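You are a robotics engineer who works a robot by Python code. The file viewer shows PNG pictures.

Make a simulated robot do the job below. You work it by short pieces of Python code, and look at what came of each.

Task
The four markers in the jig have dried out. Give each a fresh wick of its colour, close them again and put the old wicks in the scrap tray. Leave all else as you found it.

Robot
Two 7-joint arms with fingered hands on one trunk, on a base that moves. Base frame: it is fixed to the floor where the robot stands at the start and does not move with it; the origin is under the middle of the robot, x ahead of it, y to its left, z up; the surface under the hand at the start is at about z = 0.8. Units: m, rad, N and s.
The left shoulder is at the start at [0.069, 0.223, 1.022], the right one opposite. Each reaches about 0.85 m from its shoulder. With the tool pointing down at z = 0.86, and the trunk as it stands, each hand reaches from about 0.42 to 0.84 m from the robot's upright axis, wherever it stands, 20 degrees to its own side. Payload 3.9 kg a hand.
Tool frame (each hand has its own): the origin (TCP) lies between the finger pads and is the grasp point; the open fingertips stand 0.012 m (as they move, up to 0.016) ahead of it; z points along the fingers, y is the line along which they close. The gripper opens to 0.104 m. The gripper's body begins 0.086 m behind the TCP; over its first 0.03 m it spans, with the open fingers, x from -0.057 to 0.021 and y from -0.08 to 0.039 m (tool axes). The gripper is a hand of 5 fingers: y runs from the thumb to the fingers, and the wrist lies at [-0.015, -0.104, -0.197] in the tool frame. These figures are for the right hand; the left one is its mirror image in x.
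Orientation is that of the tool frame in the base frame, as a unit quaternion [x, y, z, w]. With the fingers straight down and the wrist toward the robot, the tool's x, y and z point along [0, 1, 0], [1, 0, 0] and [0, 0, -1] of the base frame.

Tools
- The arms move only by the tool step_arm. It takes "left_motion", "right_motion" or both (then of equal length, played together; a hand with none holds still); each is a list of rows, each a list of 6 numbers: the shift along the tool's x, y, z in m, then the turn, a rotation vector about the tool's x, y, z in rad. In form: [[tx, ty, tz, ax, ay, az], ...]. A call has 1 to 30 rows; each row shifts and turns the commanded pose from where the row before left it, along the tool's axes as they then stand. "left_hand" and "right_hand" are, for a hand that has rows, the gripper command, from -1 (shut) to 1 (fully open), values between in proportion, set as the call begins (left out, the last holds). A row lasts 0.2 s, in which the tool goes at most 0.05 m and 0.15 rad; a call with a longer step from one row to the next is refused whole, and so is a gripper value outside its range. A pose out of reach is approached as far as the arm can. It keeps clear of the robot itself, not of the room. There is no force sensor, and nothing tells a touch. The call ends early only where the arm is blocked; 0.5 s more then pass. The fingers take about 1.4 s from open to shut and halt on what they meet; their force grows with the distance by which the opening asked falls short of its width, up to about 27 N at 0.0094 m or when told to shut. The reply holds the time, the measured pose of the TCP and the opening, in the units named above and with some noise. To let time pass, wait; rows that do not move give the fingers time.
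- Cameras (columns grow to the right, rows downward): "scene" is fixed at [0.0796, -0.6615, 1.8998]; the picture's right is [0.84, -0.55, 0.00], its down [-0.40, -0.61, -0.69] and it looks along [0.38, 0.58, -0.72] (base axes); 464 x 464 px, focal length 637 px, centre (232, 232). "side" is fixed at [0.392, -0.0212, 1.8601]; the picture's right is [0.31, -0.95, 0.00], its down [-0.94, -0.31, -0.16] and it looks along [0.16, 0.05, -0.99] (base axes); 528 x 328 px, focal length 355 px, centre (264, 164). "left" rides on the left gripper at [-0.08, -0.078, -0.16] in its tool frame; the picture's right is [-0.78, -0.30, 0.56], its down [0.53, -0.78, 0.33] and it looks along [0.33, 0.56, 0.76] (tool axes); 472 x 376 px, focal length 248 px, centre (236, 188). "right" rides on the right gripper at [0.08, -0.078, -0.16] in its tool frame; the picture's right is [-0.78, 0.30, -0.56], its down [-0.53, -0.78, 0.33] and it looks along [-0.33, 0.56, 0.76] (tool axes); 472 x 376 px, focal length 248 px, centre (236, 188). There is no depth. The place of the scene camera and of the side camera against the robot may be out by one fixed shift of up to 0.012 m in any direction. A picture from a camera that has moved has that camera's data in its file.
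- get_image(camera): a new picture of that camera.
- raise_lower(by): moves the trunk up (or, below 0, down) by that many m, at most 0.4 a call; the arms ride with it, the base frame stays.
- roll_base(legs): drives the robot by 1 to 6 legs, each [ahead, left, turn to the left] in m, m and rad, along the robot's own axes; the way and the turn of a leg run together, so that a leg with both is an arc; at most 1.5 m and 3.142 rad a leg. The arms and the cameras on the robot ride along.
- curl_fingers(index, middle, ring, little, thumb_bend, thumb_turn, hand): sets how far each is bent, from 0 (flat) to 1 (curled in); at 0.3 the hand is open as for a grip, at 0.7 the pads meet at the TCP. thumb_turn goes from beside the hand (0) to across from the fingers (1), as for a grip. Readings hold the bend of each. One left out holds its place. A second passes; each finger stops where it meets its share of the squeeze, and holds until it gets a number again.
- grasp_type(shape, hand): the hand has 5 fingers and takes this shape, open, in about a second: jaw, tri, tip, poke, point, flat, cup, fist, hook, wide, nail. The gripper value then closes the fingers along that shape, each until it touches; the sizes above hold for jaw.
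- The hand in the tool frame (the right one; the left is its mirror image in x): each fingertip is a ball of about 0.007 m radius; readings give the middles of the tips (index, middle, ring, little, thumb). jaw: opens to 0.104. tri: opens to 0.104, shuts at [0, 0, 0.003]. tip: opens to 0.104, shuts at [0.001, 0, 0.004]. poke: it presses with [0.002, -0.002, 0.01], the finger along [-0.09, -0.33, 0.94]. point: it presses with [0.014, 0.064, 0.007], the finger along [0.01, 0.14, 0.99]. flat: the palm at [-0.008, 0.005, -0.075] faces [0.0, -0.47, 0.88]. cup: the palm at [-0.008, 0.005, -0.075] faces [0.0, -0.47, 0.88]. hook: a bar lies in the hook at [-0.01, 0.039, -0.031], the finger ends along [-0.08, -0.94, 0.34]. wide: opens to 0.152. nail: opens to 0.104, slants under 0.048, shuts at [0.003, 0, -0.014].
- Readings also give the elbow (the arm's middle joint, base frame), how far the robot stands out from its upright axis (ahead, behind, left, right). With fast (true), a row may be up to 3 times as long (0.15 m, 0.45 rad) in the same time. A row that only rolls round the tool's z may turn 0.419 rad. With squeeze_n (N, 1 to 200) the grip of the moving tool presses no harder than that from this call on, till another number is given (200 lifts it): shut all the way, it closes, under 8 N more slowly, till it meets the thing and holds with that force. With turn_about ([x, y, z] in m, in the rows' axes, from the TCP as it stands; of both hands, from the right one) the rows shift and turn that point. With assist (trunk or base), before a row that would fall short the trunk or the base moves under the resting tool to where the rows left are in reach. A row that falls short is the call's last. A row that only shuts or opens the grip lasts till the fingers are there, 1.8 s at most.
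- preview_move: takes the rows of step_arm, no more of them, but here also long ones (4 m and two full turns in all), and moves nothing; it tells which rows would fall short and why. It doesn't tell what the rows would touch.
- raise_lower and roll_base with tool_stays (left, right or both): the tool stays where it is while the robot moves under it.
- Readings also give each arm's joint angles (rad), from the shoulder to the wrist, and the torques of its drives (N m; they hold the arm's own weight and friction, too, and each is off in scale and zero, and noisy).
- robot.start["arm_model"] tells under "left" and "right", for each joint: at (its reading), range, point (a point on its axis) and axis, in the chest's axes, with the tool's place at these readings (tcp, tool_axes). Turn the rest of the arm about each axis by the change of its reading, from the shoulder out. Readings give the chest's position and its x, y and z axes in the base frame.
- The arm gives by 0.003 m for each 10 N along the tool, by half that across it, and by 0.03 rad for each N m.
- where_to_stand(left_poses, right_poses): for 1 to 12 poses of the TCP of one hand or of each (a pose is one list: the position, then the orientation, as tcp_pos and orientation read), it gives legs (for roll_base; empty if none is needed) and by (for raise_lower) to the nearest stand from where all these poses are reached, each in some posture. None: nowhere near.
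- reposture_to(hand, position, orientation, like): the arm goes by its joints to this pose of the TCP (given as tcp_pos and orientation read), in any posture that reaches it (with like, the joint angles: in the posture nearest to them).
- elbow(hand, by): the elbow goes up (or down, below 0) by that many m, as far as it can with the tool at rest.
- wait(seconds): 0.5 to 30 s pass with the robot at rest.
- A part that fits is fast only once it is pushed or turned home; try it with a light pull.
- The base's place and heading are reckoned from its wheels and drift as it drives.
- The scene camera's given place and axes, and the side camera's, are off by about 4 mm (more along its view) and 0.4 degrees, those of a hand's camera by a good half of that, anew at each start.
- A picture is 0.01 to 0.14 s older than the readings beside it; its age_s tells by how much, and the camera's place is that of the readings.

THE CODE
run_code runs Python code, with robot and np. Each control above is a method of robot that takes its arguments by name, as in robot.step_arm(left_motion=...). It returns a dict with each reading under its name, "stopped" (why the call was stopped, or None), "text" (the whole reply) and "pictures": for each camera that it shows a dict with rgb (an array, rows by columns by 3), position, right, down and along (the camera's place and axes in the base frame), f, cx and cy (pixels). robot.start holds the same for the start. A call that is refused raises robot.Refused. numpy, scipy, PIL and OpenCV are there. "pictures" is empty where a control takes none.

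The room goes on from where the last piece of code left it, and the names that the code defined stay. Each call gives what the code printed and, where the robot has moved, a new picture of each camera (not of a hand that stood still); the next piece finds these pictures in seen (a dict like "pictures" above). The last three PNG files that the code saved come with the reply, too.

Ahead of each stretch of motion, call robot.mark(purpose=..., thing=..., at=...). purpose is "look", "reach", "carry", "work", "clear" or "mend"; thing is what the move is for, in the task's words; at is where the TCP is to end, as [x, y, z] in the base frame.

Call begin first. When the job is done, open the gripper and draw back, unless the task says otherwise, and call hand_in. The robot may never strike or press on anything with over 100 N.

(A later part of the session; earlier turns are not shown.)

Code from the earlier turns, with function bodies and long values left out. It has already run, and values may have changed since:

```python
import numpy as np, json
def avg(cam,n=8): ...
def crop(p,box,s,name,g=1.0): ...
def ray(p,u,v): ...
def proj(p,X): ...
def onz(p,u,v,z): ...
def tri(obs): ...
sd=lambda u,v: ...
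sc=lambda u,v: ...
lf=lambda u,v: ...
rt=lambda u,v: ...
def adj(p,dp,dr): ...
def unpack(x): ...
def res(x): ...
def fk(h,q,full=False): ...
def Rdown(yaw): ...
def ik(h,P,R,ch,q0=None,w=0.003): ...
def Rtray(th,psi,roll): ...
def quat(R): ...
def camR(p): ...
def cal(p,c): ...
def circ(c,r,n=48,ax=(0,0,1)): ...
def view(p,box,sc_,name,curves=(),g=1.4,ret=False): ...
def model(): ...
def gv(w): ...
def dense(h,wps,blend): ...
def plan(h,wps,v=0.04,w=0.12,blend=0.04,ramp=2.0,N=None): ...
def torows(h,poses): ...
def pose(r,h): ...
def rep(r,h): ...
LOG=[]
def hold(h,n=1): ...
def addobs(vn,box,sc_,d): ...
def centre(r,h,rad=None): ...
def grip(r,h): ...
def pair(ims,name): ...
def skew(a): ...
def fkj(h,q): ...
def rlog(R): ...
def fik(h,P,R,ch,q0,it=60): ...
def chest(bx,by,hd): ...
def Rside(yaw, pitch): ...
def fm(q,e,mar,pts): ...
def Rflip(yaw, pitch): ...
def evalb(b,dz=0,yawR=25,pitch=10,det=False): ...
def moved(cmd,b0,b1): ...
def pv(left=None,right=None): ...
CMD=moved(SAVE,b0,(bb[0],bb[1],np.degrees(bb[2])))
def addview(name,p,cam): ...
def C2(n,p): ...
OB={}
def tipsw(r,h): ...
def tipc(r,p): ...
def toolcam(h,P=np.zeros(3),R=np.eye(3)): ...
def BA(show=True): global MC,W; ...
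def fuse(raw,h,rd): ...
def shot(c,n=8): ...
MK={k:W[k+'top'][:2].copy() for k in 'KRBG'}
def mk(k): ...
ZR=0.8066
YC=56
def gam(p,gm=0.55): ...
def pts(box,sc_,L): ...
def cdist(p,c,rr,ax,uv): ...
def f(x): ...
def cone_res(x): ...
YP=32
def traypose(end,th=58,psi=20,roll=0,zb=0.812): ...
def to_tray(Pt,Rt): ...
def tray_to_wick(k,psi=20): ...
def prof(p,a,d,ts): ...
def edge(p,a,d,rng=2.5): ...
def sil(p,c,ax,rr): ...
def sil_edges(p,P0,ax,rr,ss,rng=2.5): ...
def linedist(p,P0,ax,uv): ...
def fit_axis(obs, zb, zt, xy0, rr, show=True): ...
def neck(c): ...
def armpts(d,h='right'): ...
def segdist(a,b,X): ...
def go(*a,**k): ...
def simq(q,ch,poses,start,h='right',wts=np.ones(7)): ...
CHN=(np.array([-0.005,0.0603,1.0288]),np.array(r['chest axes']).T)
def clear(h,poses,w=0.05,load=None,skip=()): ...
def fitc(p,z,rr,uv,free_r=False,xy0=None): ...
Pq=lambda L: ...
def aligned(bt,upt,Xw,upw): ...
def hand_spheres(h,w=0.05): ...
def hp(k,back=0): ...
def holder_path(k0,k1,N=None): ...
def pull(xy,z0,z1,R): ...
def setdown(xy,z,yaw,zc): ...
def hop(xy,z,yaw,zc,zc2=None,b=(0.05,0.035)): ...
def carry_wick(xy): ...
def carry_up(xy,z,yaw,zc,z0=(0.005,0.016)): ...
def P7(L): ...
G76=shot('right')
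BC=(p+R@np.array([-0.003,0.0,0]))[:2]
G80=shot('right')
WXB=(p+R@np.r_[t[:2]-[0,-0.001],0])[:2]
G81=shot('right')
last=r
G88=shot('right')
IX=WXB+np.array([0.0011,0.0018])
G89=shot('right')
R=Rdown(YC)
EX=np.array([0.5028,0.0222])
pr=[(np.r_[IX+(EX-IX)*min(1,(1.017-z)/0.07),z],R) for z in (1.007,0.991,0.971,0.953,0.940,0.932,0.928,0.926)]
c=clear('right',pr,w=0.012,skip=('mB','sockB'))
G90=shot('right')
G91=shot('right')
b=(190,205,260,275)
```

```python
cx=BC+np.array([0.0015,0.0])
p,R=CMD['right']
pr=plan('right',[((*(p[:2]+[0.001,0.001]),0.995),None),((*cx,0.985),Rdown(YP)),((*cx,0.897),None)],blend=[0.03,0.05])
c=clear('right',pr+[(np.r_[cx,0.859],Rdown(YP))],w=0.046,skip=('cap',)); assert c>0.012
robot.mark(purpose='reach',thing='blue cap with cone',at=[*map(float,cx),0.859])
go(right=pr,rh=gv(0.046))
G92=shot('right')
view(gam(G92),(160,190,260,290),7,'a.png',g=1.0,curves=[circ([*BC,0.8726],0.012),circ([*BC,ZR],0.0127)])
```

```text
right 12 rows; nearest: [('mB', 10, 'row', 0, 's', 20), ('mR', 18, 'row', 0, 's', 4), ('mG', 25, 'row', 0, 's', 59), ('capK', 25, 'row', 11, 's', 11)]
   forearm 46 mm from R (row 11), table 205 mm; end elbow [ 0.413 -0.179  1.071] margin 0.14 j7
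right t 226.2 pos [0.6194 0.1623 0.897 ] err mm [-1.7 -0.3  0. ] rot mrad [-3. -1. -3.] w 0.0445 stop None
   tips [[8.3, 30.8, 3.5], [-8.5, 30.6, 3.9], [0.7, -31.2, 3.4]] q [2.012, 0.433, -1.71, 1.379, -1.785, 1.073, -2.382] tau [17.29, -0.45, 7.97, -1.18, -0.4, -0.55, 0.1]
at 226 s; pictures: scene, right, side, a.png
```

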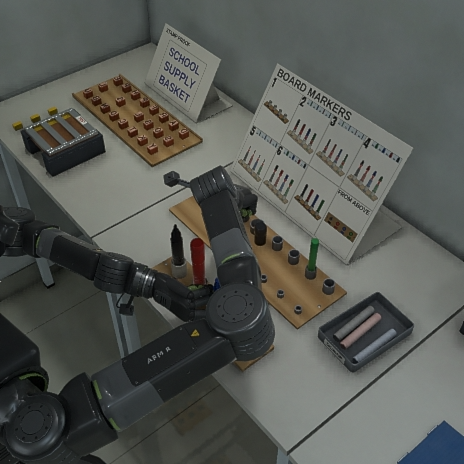

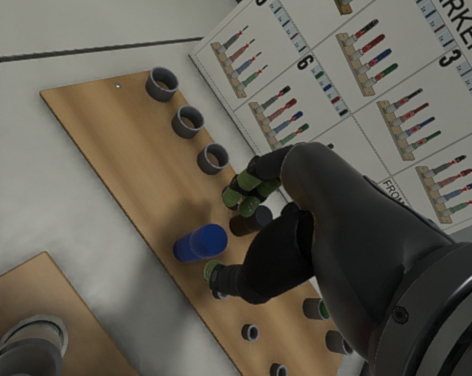

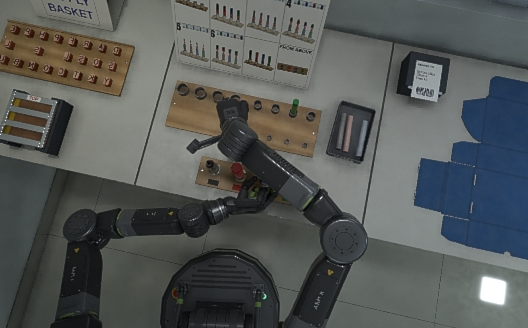

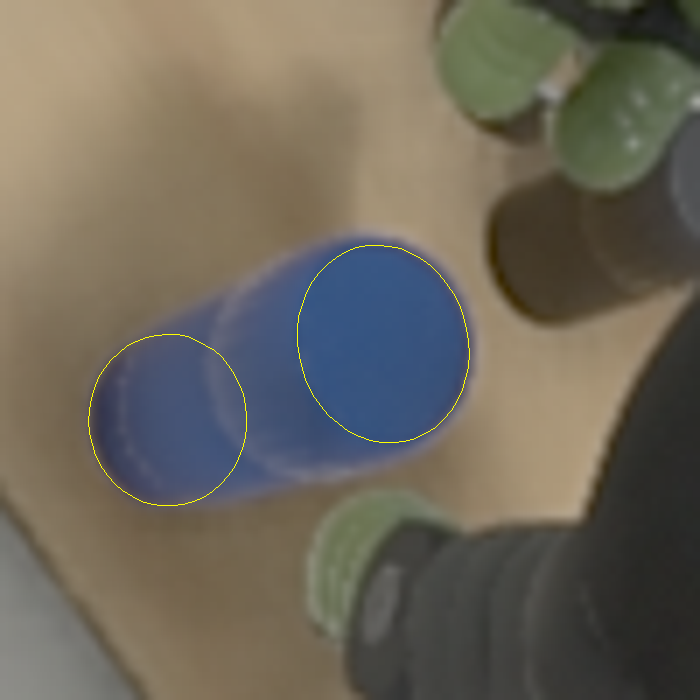

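```python
T=G92['tool']; ct=onz(T,160+386/7,190+341/7,0.897-0.8726); print(ct)
p,R=CMD['right']
cx=(p+R@np.r_[ct[:2]-[0.0005,-0.0003],0])[:2]; print(cx)
pr=[(np.r_[cx,z],R) for z in (0.889,0.874,0.863,0.859)]
c=clear('right',pr,w=0.046,skip=('cap',)); assert c>0.012
go(right=pr)
G93=shot('right')
go(right=hold('right'),rh=-1,sq=9); grip(last,'right')
G94=shot('right'); zgB=last['right_tcp_pos'][2]-ZR
b=(170,190,270,290)
pair([view(gam(G93),b,7,'',g=1.0,ret=True),view(gam(G94),b,7,'',g=1.0,ret=True)],'a.png')
assert 0.015<last['right_width']<0.026
OB.pop('cap')
BX=np.array([0.5032,0.0215])
pr=carry_up(BX,0.989,YP,1.03)
c=clear('right',pr,w=0.03,load=(.052,.0137)); assert c>0.012
robot.mark(purpose='carry',thing='blue cap with cone',at=[*map(float,BX),0.957])
go(right=pr); grip(last,'right')
G95=shot('right')
view(gam(G95),(160,205,265,280),12,'b.png',g=1.0)
```

```text
[-0.      0.0005  0.0244]
[0.6221 0.1625]
right 4 rows; nearest: [('capK', 24, 'row', 3, 's', 11), ('mR', 30, 'row', 3, 's', 72), ('mK', 42, 'row', 3, 's', 79), ('L4', 43, 'row', 3, 's', 10)]
   forearm 49 mm from R (row 3), table 207 mm; end elbow [ 0.413 -0.18   1.072] margin 0.62 j7
right t 227.4 pos [0.6197 0.1634 0.8585] err mm [-2.4  0.9 -0.5] rot mrad [-3. -1. -3.] w 0.0445 stop None
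   tips [[8.3, 30.8, 3.5], [-8.5, 30.6, 3.9], [0.7, -31.2, 3.4]] q [1.953, 0.438, -1.738, 1.396, -1.848, 1.019, -2.342] tau [17.45, -0.76, 7.68, -0.94, -0.37, -0.56, 0.12]
right t 229.0 pos [0.6197 0.1634 0.8586] err mm [-2.4  0.9 -0.4] rot mrad [-3. -1. -3.] w 0.0187 stop None
   tips [[8.9, 15.0, 5.2], [-9.0, 15.8, 3.7], [-1.0, -20.3, 2.8]] q [1.953, 0.438, -1.738, 1.396, -1.848, 1.019, -2.342] tau [16.94, -0.86, 8.11, -0.78, -0.38, -0.55, 0.09]
   centre in tool mm [-0.8 -1.3] dia 24.0 world [0.6214 0.1612 0.859 ]
right 13 rows; nearest: [('table', 3, 'row', 0, 's', 91), ('mB', 3, 'row', 12, 's', 91), ('mR', 28, 'row', 9, 's', 91), ('capK', 29, 'row', 0, 's', 11)]
   forearm 53 mm from R (row 0), table 212 mm; end elbow [ 0.342 -0.331  1.12 ] margin 0.50 j7
right t 232.0 pos [0.5005 0.0201 0.9881] err mm [-2.7 -1.4 -0.9] rot mrad [-3. -1. -3.] w 0.0163 stop None
   tips [[9.8, 14.1, 5.9], [-9.0, 15.8, 3.7], [-1.0, -20.3, 2.8]] q [2.274, 0.911, -1.62, 1.977, -1.628, 1.316, -2.309] tau [11.65, -3.24, 7.56, -2.04, -0.46, -0.5, 0.05]
   centre in tool mm [-1.1 -1.4] dia 23.8 world [0.5026 0.0199 0.989 ]
at 232 s; pictures: scene, right, side, a.png, b.png
```

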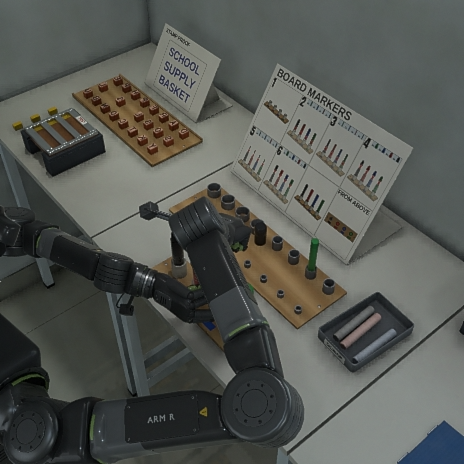

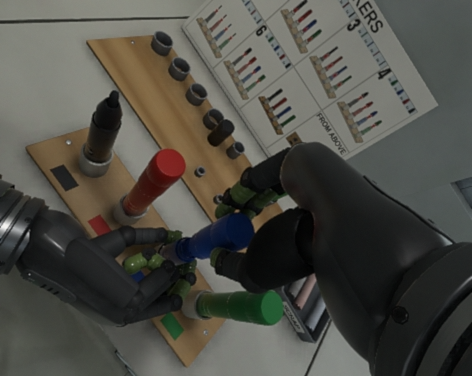

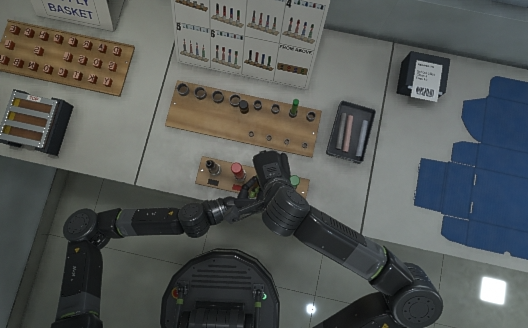

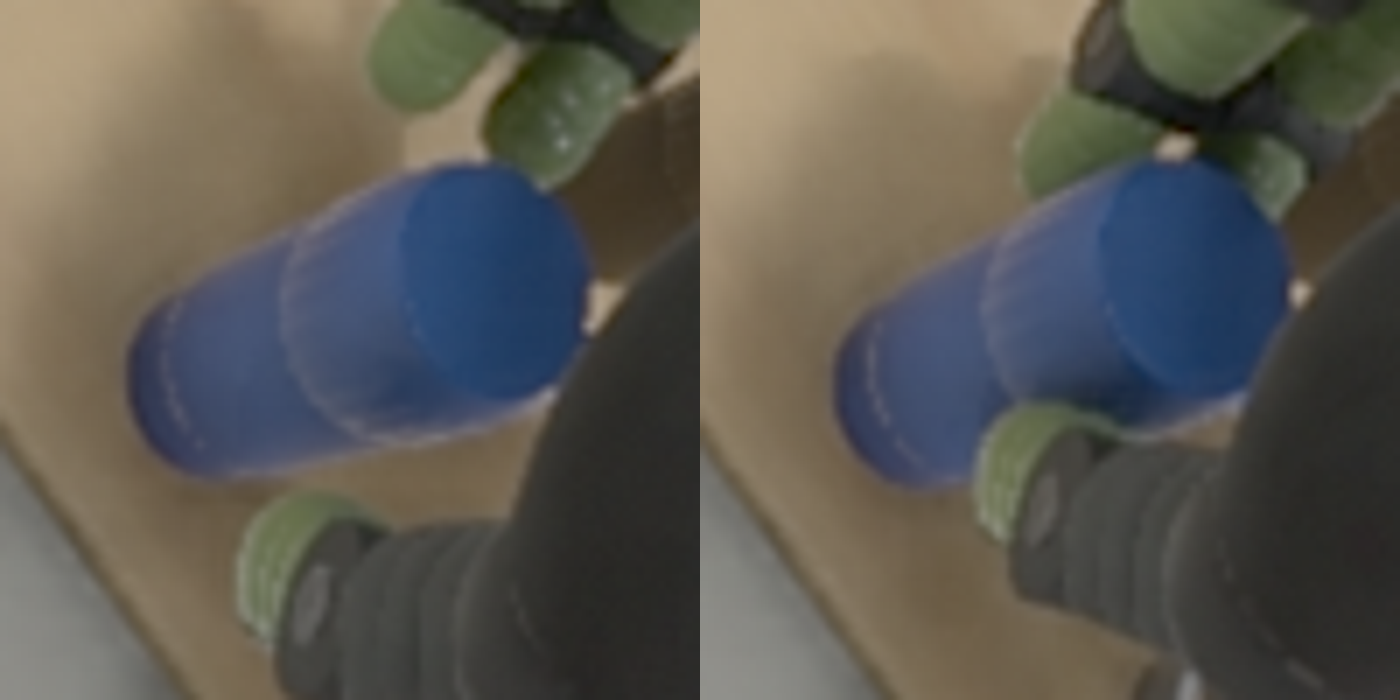

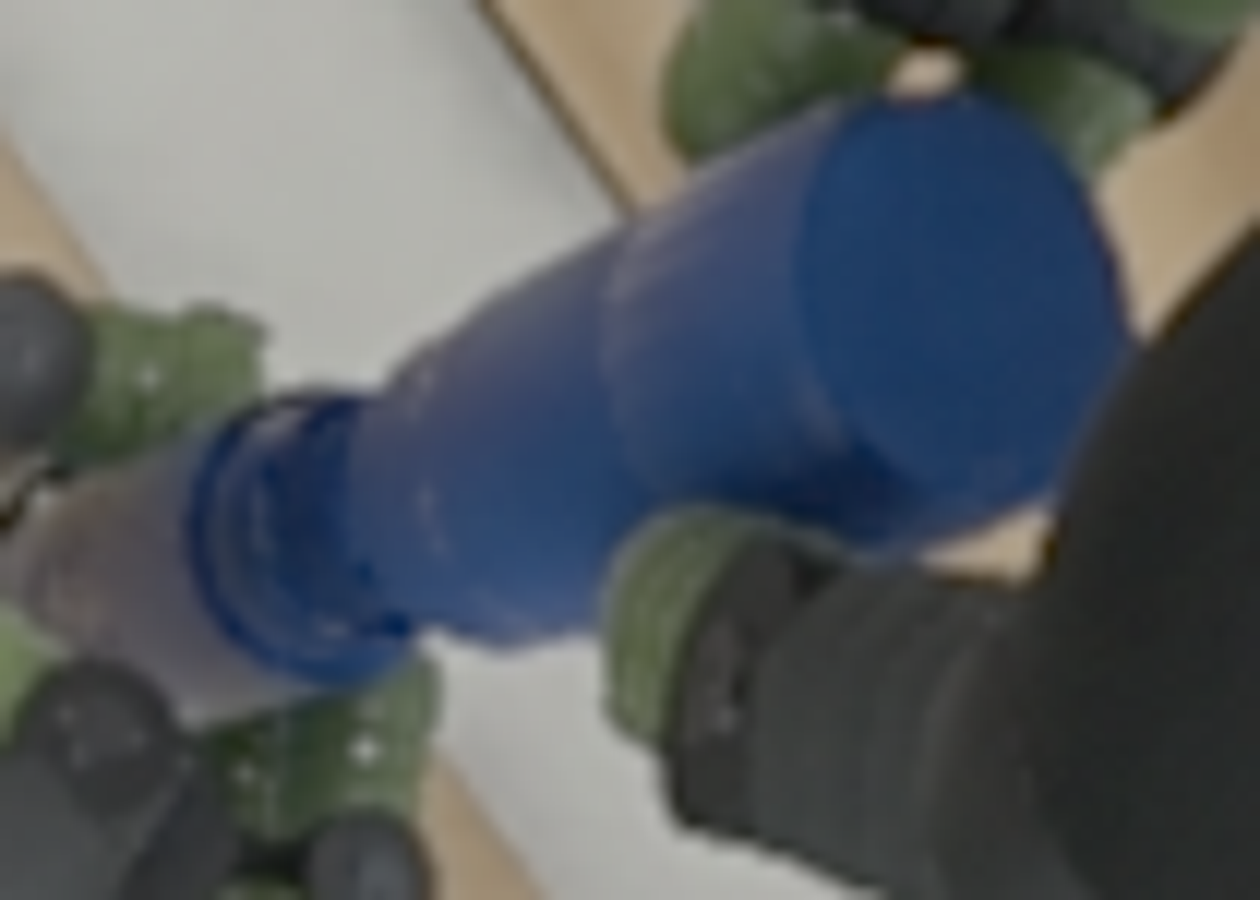

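```python
T=G95['tool']; bx=(160,205); zs=0.9881-0.905
sk,_,e1=fitc(T,zgB,0.0127,pts(bx,12,[(345,480),(352,430),(385,385),(420,350),(352,540),(380,595),(430,632),(500,650)]))
ct=onz(T,160+962/12,205+295/12,zgB-0.066)
sh,_,e2=fitc(T,zs,0.0123,pts(bx,12,[(186,520),(198,462),(235,415),(290,392),(200,595),(240,652),(300,684),(350,690)]))
# same fit on the upright piece before closing
T0=G93['tool']
sk0,_,e0=fitc(T0,zgB,0.0127,pts((170,190),7,[(126,380),(133,340),(155,308),(137,425),(165,460),(208,479)])); ct0=onz(T0,170+495/7,190+280/7,zgB-0.066)
print(zgB,sk,ct,sh,e1,e2,'upright',sk0,ct0)
p,R=CMD['right']; print(p+R@np.r_[sh,zs],p+R@np.r_[sk,zgB])
view(gam(T),(160,205,265,280),12,'a.png',g=1.0,curves=[circ([*sk,zgB],0.0127),circ(ct,0.012),circ([*sh,zs],0.0123)])
```

```text
0.052000000000000046 [-0.0014 -0.0006] [ 0.0004  0.0001 -0.014 ] [-0.     -0.0004] 0.5326691940421753 0.8394925873224622 upright [-0.0002  0.0001] [-0.0001  0.0001 -0.014 ]
[0.5028 0.0213 0.9059] [0.5035 0.02   0.937 ]
at 232 s; pictures: a.png
```

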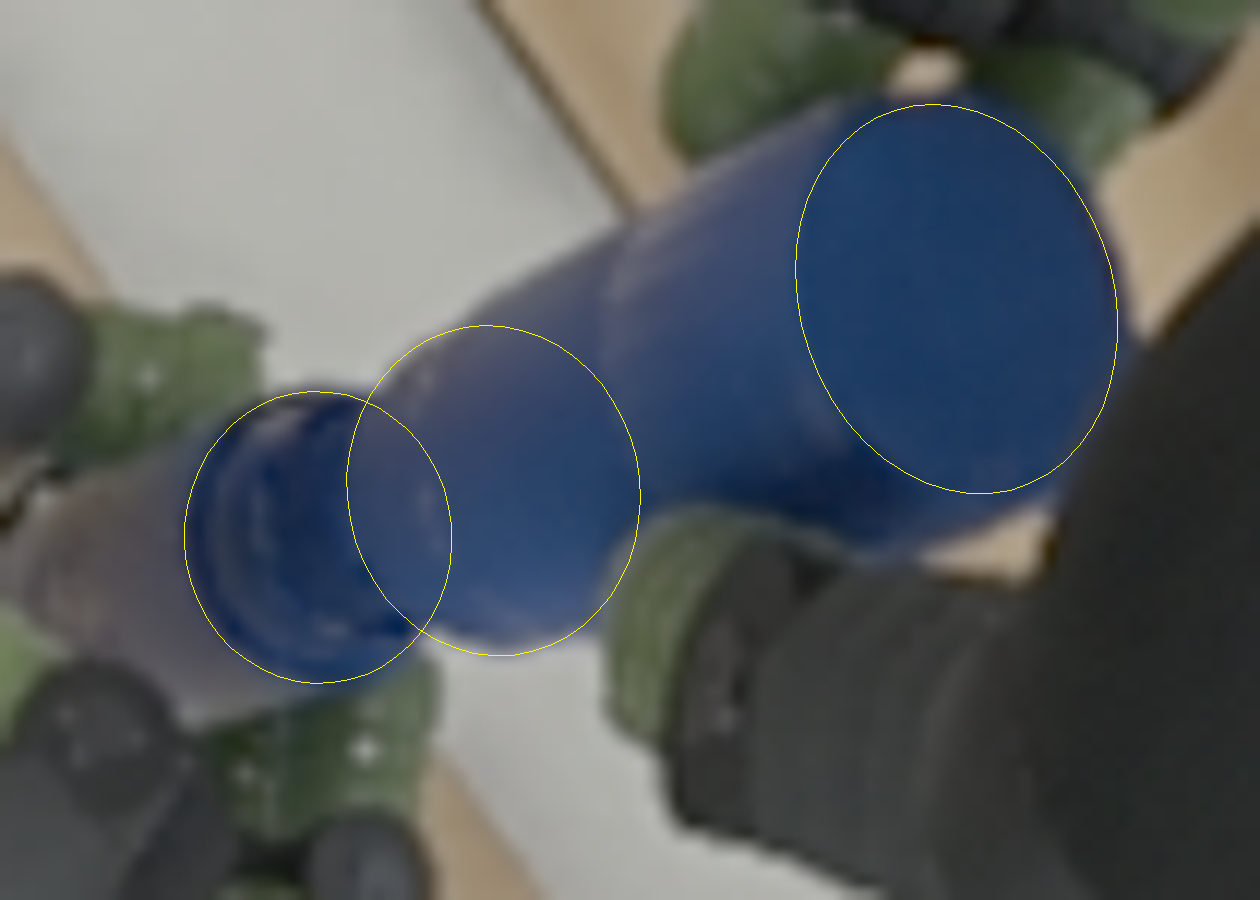

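```python
p,R=CMD['right']; Xs=p+R@np.r_[sh,zs]
fc=aligned(np.r_[sk+[0.0001,0.0002],zgB],np.r_[(ct[:2]-sk)*0.9,-0.066],Xs,(-0.018,0.003,1))
pr=[fc(z) for z in (0.935,0.929,0.921,0.914,0.910)]
c=clear('right',pr,w=0.03,skip=('mB',)); assert c>0.012
go(right=pr)
G96=shot('right')
b=(160,190,260,290)
pair([view(gam(G76),b,7,'',g=1.0,ret=True),view(gam(G96),b,7,'',g=1.0,ret=True)],'a.png')
```

```text
right 5 rows; nearest: [('mG', 30, 'row', 4, 's', 59), ('mR', 36, 'row', 4, 's', 2), ('sockB', 102, 'row', 4, 's', 20), ('sockR', 111, 'row', 4, 's', 0)]
   forearm 167 mm from G (row 4), table 279 mm; end elbow [ 0.34 -0.34  1.11] margin 0.47 j4
right t 233.3 pos [0.4996 0.0217 0.9605] err mm [-2.1  0.3 -1.5] rot mrad [-1. -0. -3.] w 0.0162 stop None
   tips [[9.7, 15.0, 5.0], [-9.0, 15.8, 3.7], [-0.4, -20.0, 3.0]] q [2.217, 0.948, -1.637, 2.047, -1.709, 1.255, -2.26] tau [11.18, -3.38, 7.89, -1.9, -0.5, -0.6, 0.17]
at 233 s; pictures: scene, right, side, a.png
```

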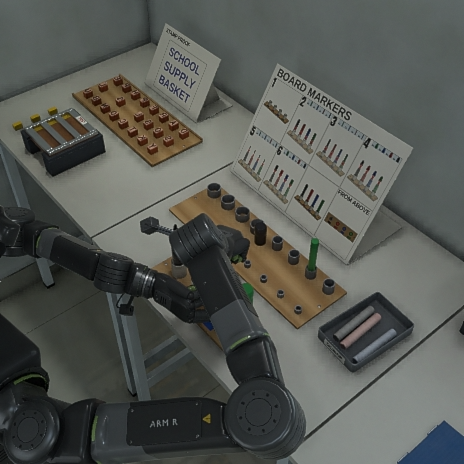

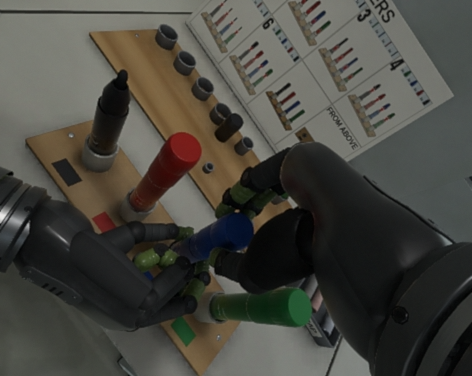

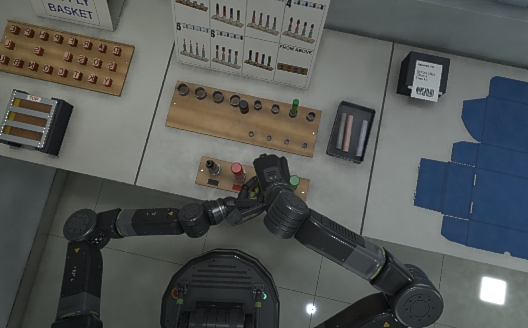

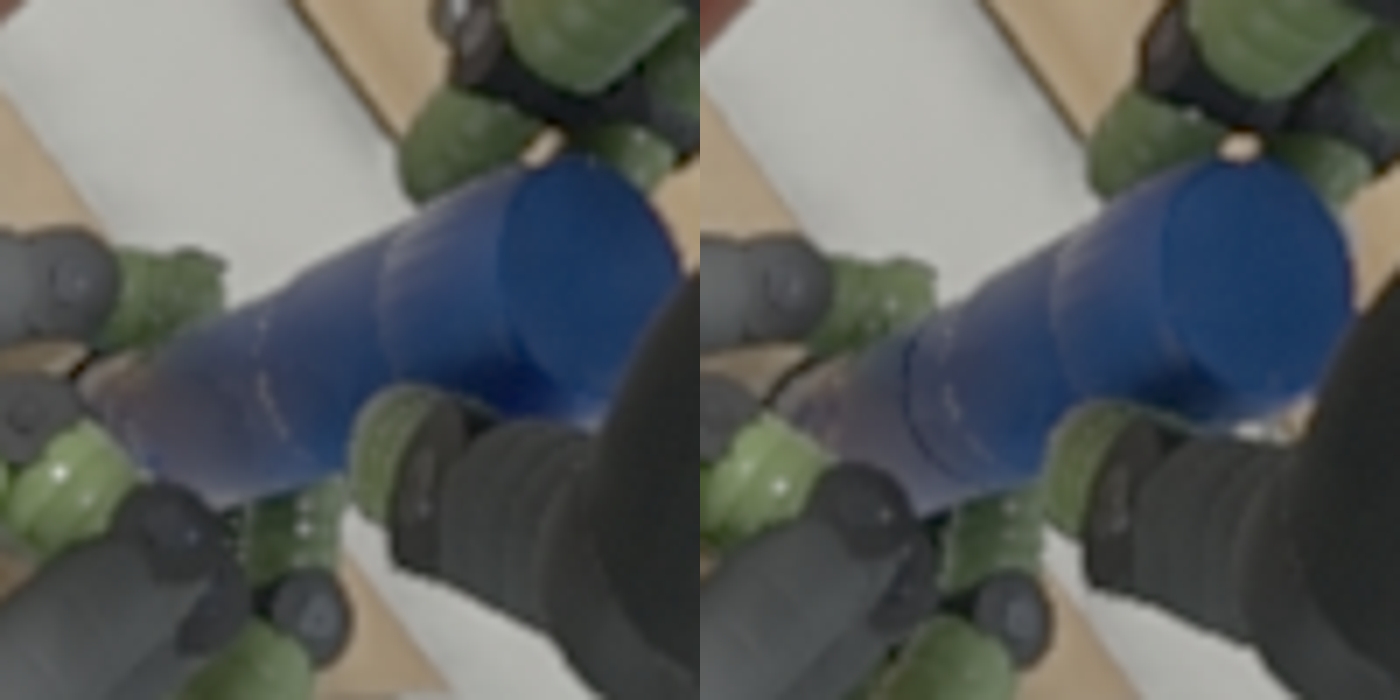

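```python
robot.mark(purpose='work',thing='blue cap with cone',at=[float(x) for x in fc(0.905)[0]])
go(right=[fc(z) for z in (0.909,0.9065,0.904,0.9015,0.8998)],rh=-1,sq=20)
G97=shot('right')
go(right=[fc(z) for z in (0.9055,0.9098)])
G98=shot('right'); rep(last,'left')
b=(160,190,260,290)
pair([view(gam(G97),b,7,'',g=1.0,ret=True),view(gam(G98),b,7,'',g=1.0,ret=True)],'a.png')
```

```text
right t 234.8 pos [0.4998 0.0218 0.9578] err mm [-2.1  0.5  6. ] rot mrad [ 0. -6. -1.] w 0.0159 stop None
   tips [[8.6, 14.5, 5.1], [-8.4, 14.8, 3.7], [-0.6, -19.0, 3.4]] q [2.206, 0.955, -1.639, 2.053, -1.726, 1.244, -2.257] tau [7.17, -2.92, 4.31, -1.23, 0.08, 0.42, -0.03]
right t 235.8 pos [0.4989 0.0216 0.9603] err mm [-2.8  0.2 -1.5] rot mrad [-2. -2. -3.] w 0.0158 stop None
   tips [[8.8, 14.3, 5.4], [-8.4, 14.8, 3.7], [-0.8, -18.7, 2.8]] q [2.213, 0.949, -1.63, 2.046, -1.709, 1.258, -2.264] tau [11.83, -3.37, 7.92, -1.58, -0.42, -0.44, 0.08]
left t 235.8 pos [0.5047 0.0198 0.8717] err mm [ 2.8 -0.9  0.8] rot mrad [-6.  4.  5.] w 0.0203 stop None
   tips [[-8.8, 17.2, 4.3], [10.1, 15.9, 2.3], [0.5, -16.2, 2.8]] q [1.279, 0.305, -1.356, 1.901, 0.274, -0.492, -0.614] tau [12.74, 0.01, 5.83, 4.45, -0.13, 0.66, 0.01]
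at 236 s; pictures: scene, side, a.png
```

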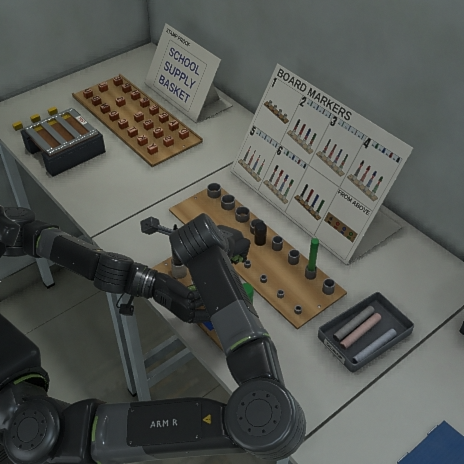

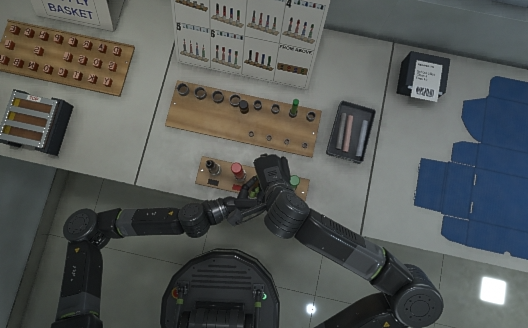

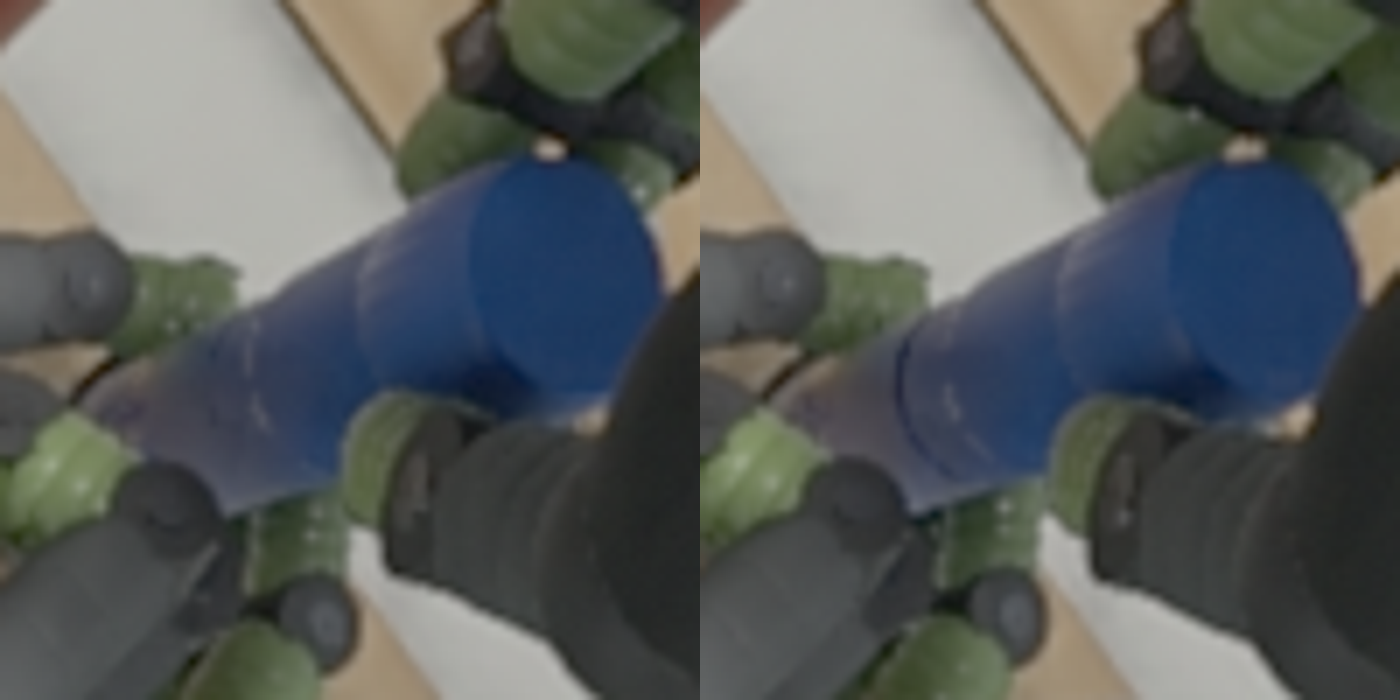

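```python
def force(r1,r0,h='right'):
    q=np.array(r1[h+'_joint angles']); p,R,J,_=fkj(h,q)
    dt=np.array(r1[h+'_joint torques'])-np.array(r0[h+'_joint torques'])
    wgt=1/np.array([.4,.4,.4,.3,.1,.08,.08])
    F=np.linalg.lstsq((J[:3].T)*wgt[:,None],dt*wgt,rcond=None)[0]
    return CHN[1]@F
L_=[r for c,r in LOG]
for i,(c,r) in enumerate(LOG):
    if i>=44 and 'right_tcp_pos' in r and abs(c['right'][0][0]-0.5)<0.015 and c['right'][0][2]<0.97 and r['right_width']<0.025:
        print(i,r['t'],np.round(c['right'][0],4),'err',np.round((np.array(r['right_tcp_pos'])-c['right'][0])*1e3,1),'F vs prev',np.round(force(r,L_[i-1]),1))
b=(170,215,230,275)
def en(G):
    q=dict(G); a=np.asarray(G['rgb']).astype(float); q['rgb']=np.clip((a-15)*3.2,0,255); return q
pair([view(en(G),b,8,'',g=1.0,ret=True) for G in (G76,G97,G98)],'a.png')
Lx=shot('left'); view(gam(Lx),(60,150,330,376),4,'b.png',g=1.0)
```

```text
44 93.3 [0.4919 0.1672 0.935 ] err [-0.4  0.5  1.1] F vs prev [-0.2 -0.2 -0.4]
45 94.3 [0.4918 0.1672 0.9245] err [-0.6  1.5  6.6] F vs prev [ 0.9  0.5 -9.7]
46 95.2 [0.4919 0.1672 0.9345] err [-0.4  0.6 -1.4] F vs prev [-0.9 -0.8 14. ]
47 95.9 [0.4919 0.1672 0.9315] err [-0.4 -0.3 -0.3] F vs prev [-0.1 -0.4 -3.8]
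51 106.8 [0.498  0.0963 0.957 ] err [ 0.4 -0.7  0.2] F vs prev [ 1.   0.8 -0.6]
56 117.6 [0.4965 0.0961 0.931 ] err [-0.   0.5  0.1] F vs prev [ 0.4  0.  -1.3]
61 128.0 [0.4966 0.0964 0.9245] err [-0.2  0.6  2. ] F vs prev [-1.3 -0.5 -1.6]
70 150.3 [0.4975 0.0978 0.925 ] err [ 0.  -0.4  2.3] F vs prev [ 1.3  1.1 -6.1]
75 161.5 [0.4982 0.0972 0.962 ] err [-1.   0.7 -1.4] F vs prev [ 1.3  3.5 -4.9]
76 162.8 [0.4954 0.0953 0.9359] err [-0.1  0.6 -2.1] F vs prev [ 0.6 -0.1  1.2]
77 164.0 [0.4954 0.0953 0.9259] err [-0.5  0.6  4. ] F vs prev [  0.5   0.8 -10.2]
78 164.8 [0.4954 0.0953 0.9352] err [-0.5 -0.3 -2.3] F vs prev [-0.4 -1.3 13.8]
79 165.4 [0.4954 0.0953 0.9324] err [ 0.3  0.4 -1. ] F vs prev [ 1.1  0.5 -4.3]
85 177.4 [0.4971 0.098  0.9651] err [-0.8  0.3 -1.6] F vs prev [ 0.9  0.7 -1.3]
86 178.7 [0.4971 0.098  0.9544] err [-0.6  2.1  4.8] F vs prev [ 0.1 -0.2 -8.8]
87 179.6 [0.4971 0.098  0.9641] err [-2.6  1.2 -2.1] F vs prev [-0.9 -1.2 13.4]
88 180.4 [0.4971 0.098  0.9616] err [-1.5  1.6 -0. ] F vs prev [ 0.   0.5 -3. ]
90 186.7 [0.505  0.0215 0.957 ] err [-1.   0.7 -0.9] F vs prev [ 1.  -0.6  0.7]
96 198.2 [0.5024 0.0218 0.927 ] err [-0.5  1.5 -1.4] F vs prev [ 0.4  0.8 -1.5]
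105 221.8 [0.5028 0.0222 0.926 ] err [-1.   1.1  2.7] F vs prev [-0.2 -0.4 -5.4]
111 233.3 [0.5017 0.0214 0.962 ] err [-2.1  0.3 -1.5] F vs prev [ 0.3  0.7 -0.4]
112 234.8 [0.5019 0.0213 0.9518] err [-2.1  0.5  6. ] F vs prev [ 0.1 -1.5 -8.9]
113 235.8 [0.5017 0.0214 0.9618] err [-2.8  0.2 -1.5] F vs prev [-1.3  0.4 10. ]
at 236 s; pictures: a.png, b.png
```

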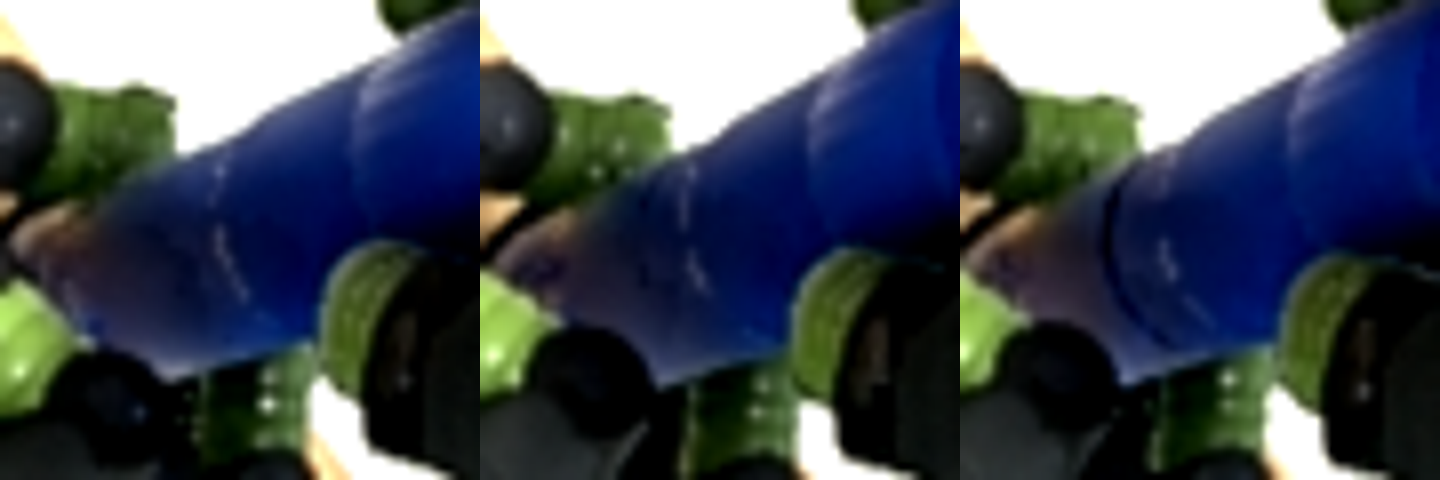

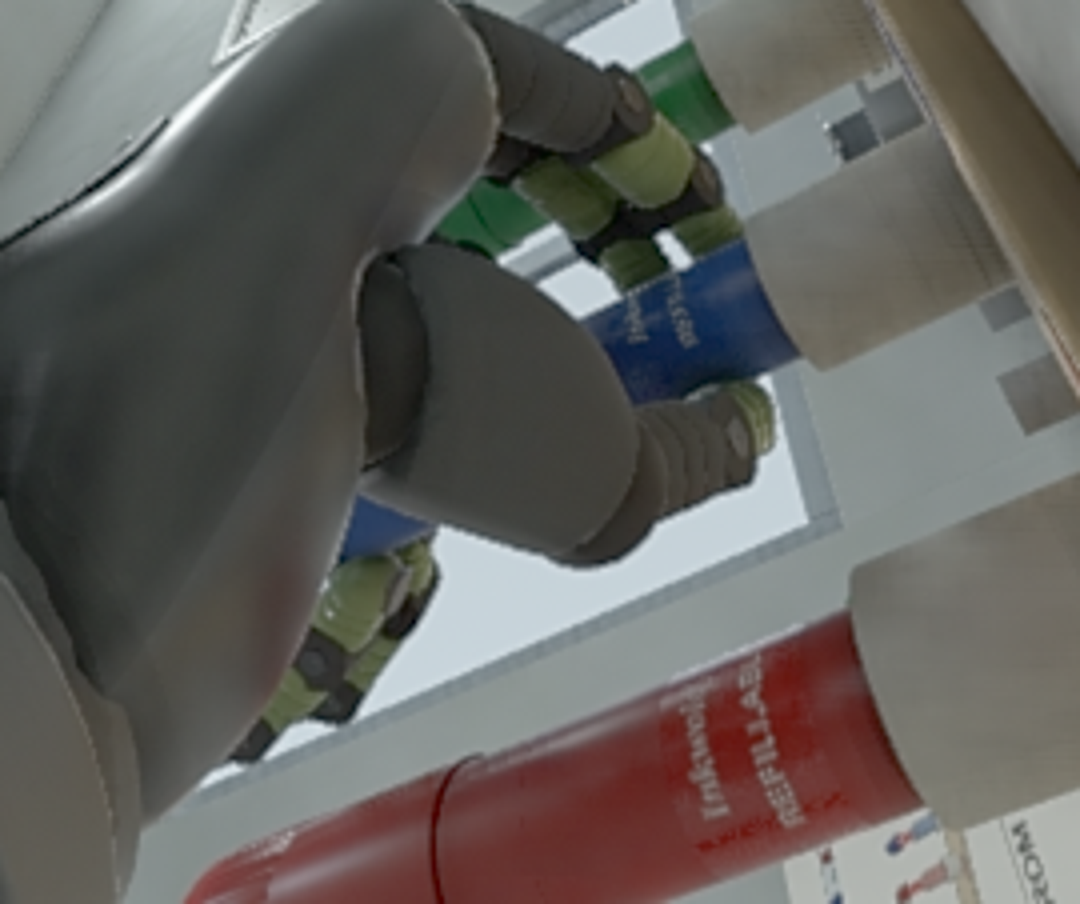

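```python
robot.mark(purpose='work',thing='blue cap with cone',at=[float(x) for x in fc(0.905)[0]])
r0=last
go(right=[fc(z) for z in (0.914,0.918,0.918,0.914,0.909,0.905,0.901,0.8975,0.8945)],rh=-1,sq=24)
print('F',force(last,r0))
G99=shot('right')
b=(170,215,230,275)
pair([view(en(G),b,8,'',g=1.0,ret=True) for G in (G76,G97,G99)],'a.png')
b=(160,190,260,290)
pair([view(gam(G97),b,7,'',g=1.0,ret=True),view(gam(G99),b,7,'',g=1.0,ret=True)],'b.png')
```

```text
right t 237.9 pos [0.4995 0.0212 0.955 ] err mm [-2.5 -0.1  8.5] rot mrad [  4. -15.  -3.] w 0.0148 stop None
   tips [[8.2, 13.3, 4.4], [-9.4, 15.2, 3.9], [-0.5, -16.4, 1.1]] q [2.19, 0.956, -1.63, 2.058, -1.742, 1.241, -2.251] tau [3.67, -3.19, 1.39, 0.07, 0.72, 0.82, -0.14]
F [  1.1481   0.6984 -17.9133]
at 238 s; pictures: scene, right, side, a.png, b.png
```

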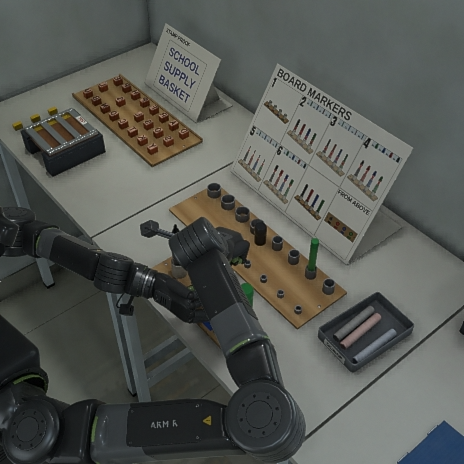

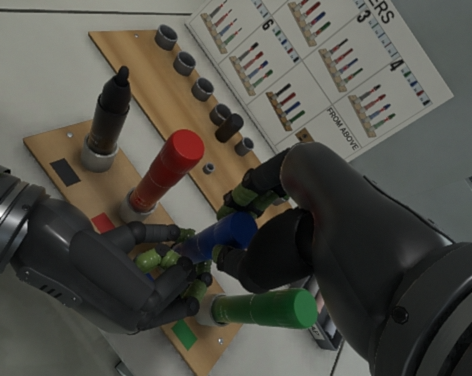

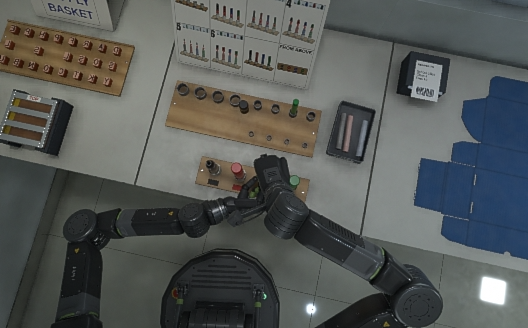

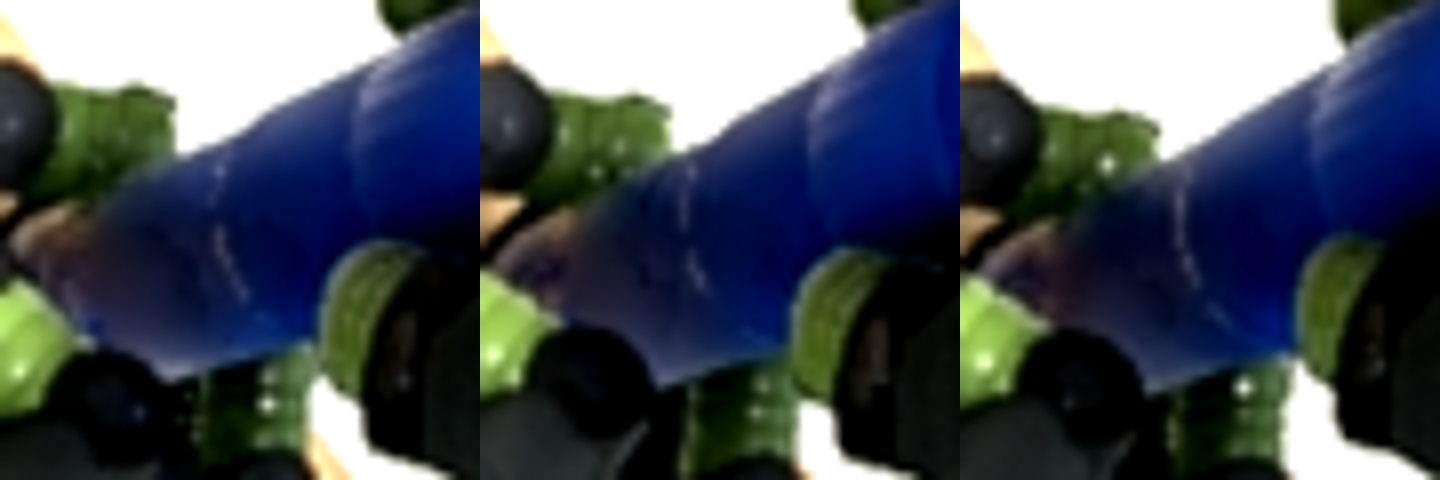

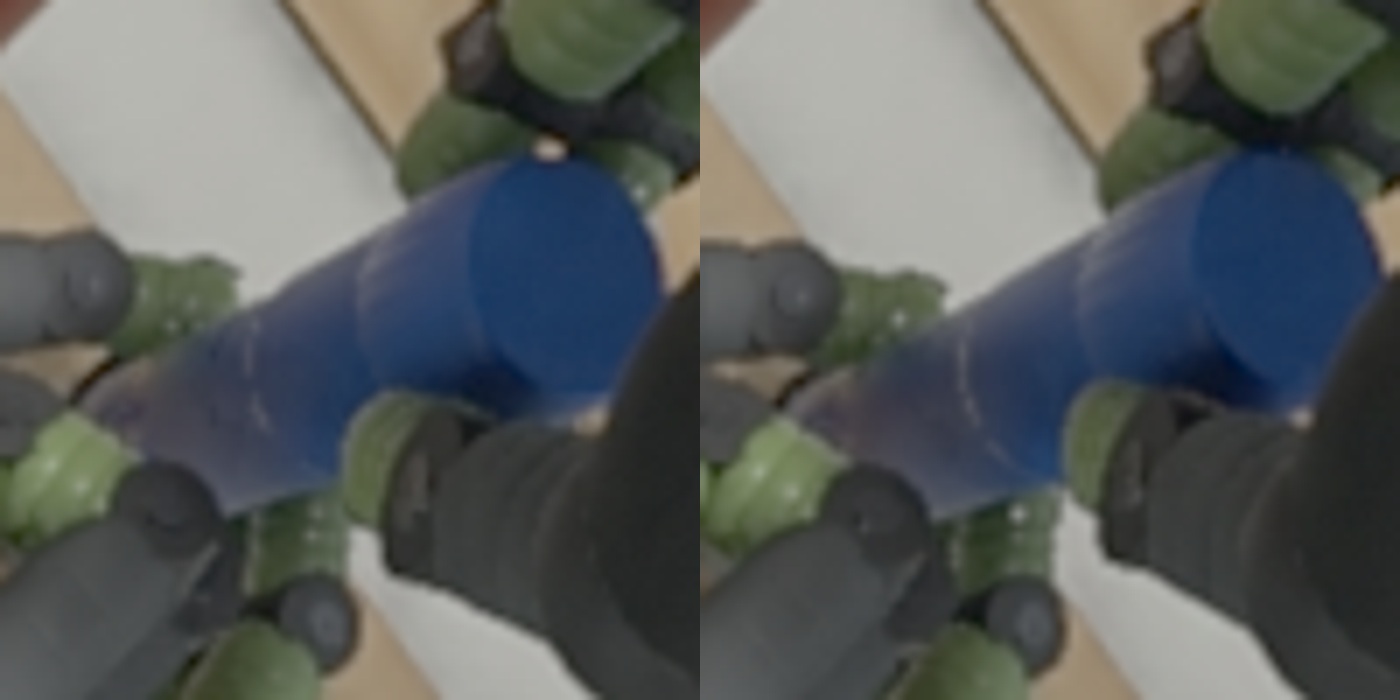

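```python
go(right=[fc(z) for z in (0.901,0.906,0.9095)])
print('F',force(last,r0))
G100=shot('right'); rep(last,'left')
b=(170,215,230,275)
pair([view(en(G),b,8,'',g=1.0,ret=True) for G in (G98,G99,G100)],'a.png')
```

```text
right t 238.9 pos [0.4998 0.0221 0.9611] err mm [-1.9  0.7 -0.4] rot mrad [-2. -2. -1.] w 0.0143 stop None
   tips [[8.2, 13.3, 4.4], [-9.4, 15.2, 3.9], [-0.5, -16.4, 1.1]] q [2.229, 0.948, -1.646, 2.046, -1.705, 1.251, -2.26] tau [11.53, -3.59, 7.62, -2.5, -0.41, -0.47, 0.12]
F [ 0.9929  0.4938 -0.8473]
left t 238.9 pos [0.5044 0.0197 0.8715] err mm [ 2.5 -1.   0.6] rot mrad [-6.  7.  5.] w 0.0205 stop None
   tips [[-9.4, 14.4, 3.5], [9.5, 15.0, 3.0], [-0.2, -16.1, 2.2]] q [1.281, 0.304, -1.356, 1.904, 0.276, -0.494, -0.614] tau [13.66, -0.06, 6.04, 4.36, -0.06, 0.52, 0.0]
at 239 s; pictures: scene, right, side, a.png
```

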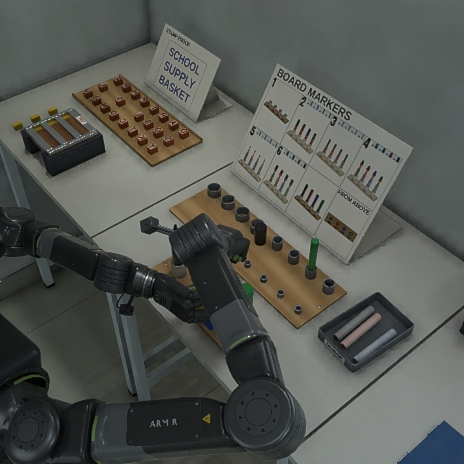

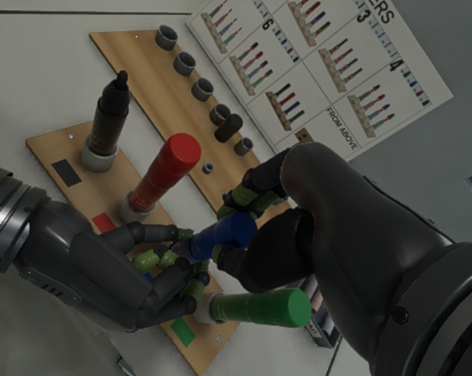

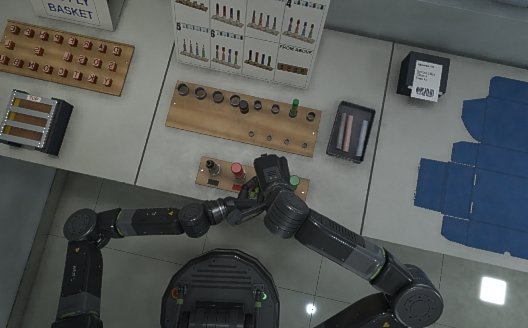

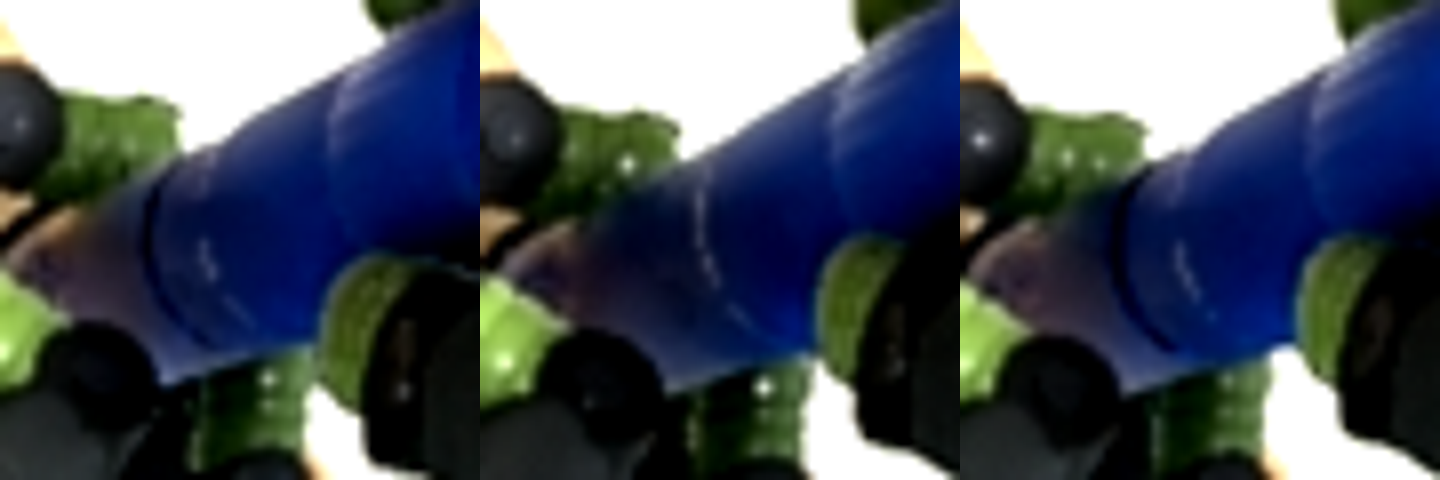

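```python
robot.mark(purpose='work',thing='blue cap with cone',at=[float(x) for x in fc(0.905)[0]])
go(right=[fc(z) for z in (0.916,0.926,0.934)]); r0=last
G101=shot('right')
view(gam(G101),(160,205,265,280),12,'a.png',g=1.0)
```

```text
right t 240.7 pos [0.4993 0.0238 0.9862] err mm [-2.   2.4  0.2] rot mrad [-2. -2. -1.] w 0.0143 stop None
   tips [[8.2, 13.3, 4.4], [-9.4, 15.2, 3.9], [-0.5, -16.4, 1.1]] q [2.262, 0.929, -1.613, 2.004, -1.651, 1.293, -2.288] tau [10.8, -2.91, 7.6, -2.63, -0.51, -0.58, 0.09]
at 241 s; pictures: scene, right, side, a.png
```

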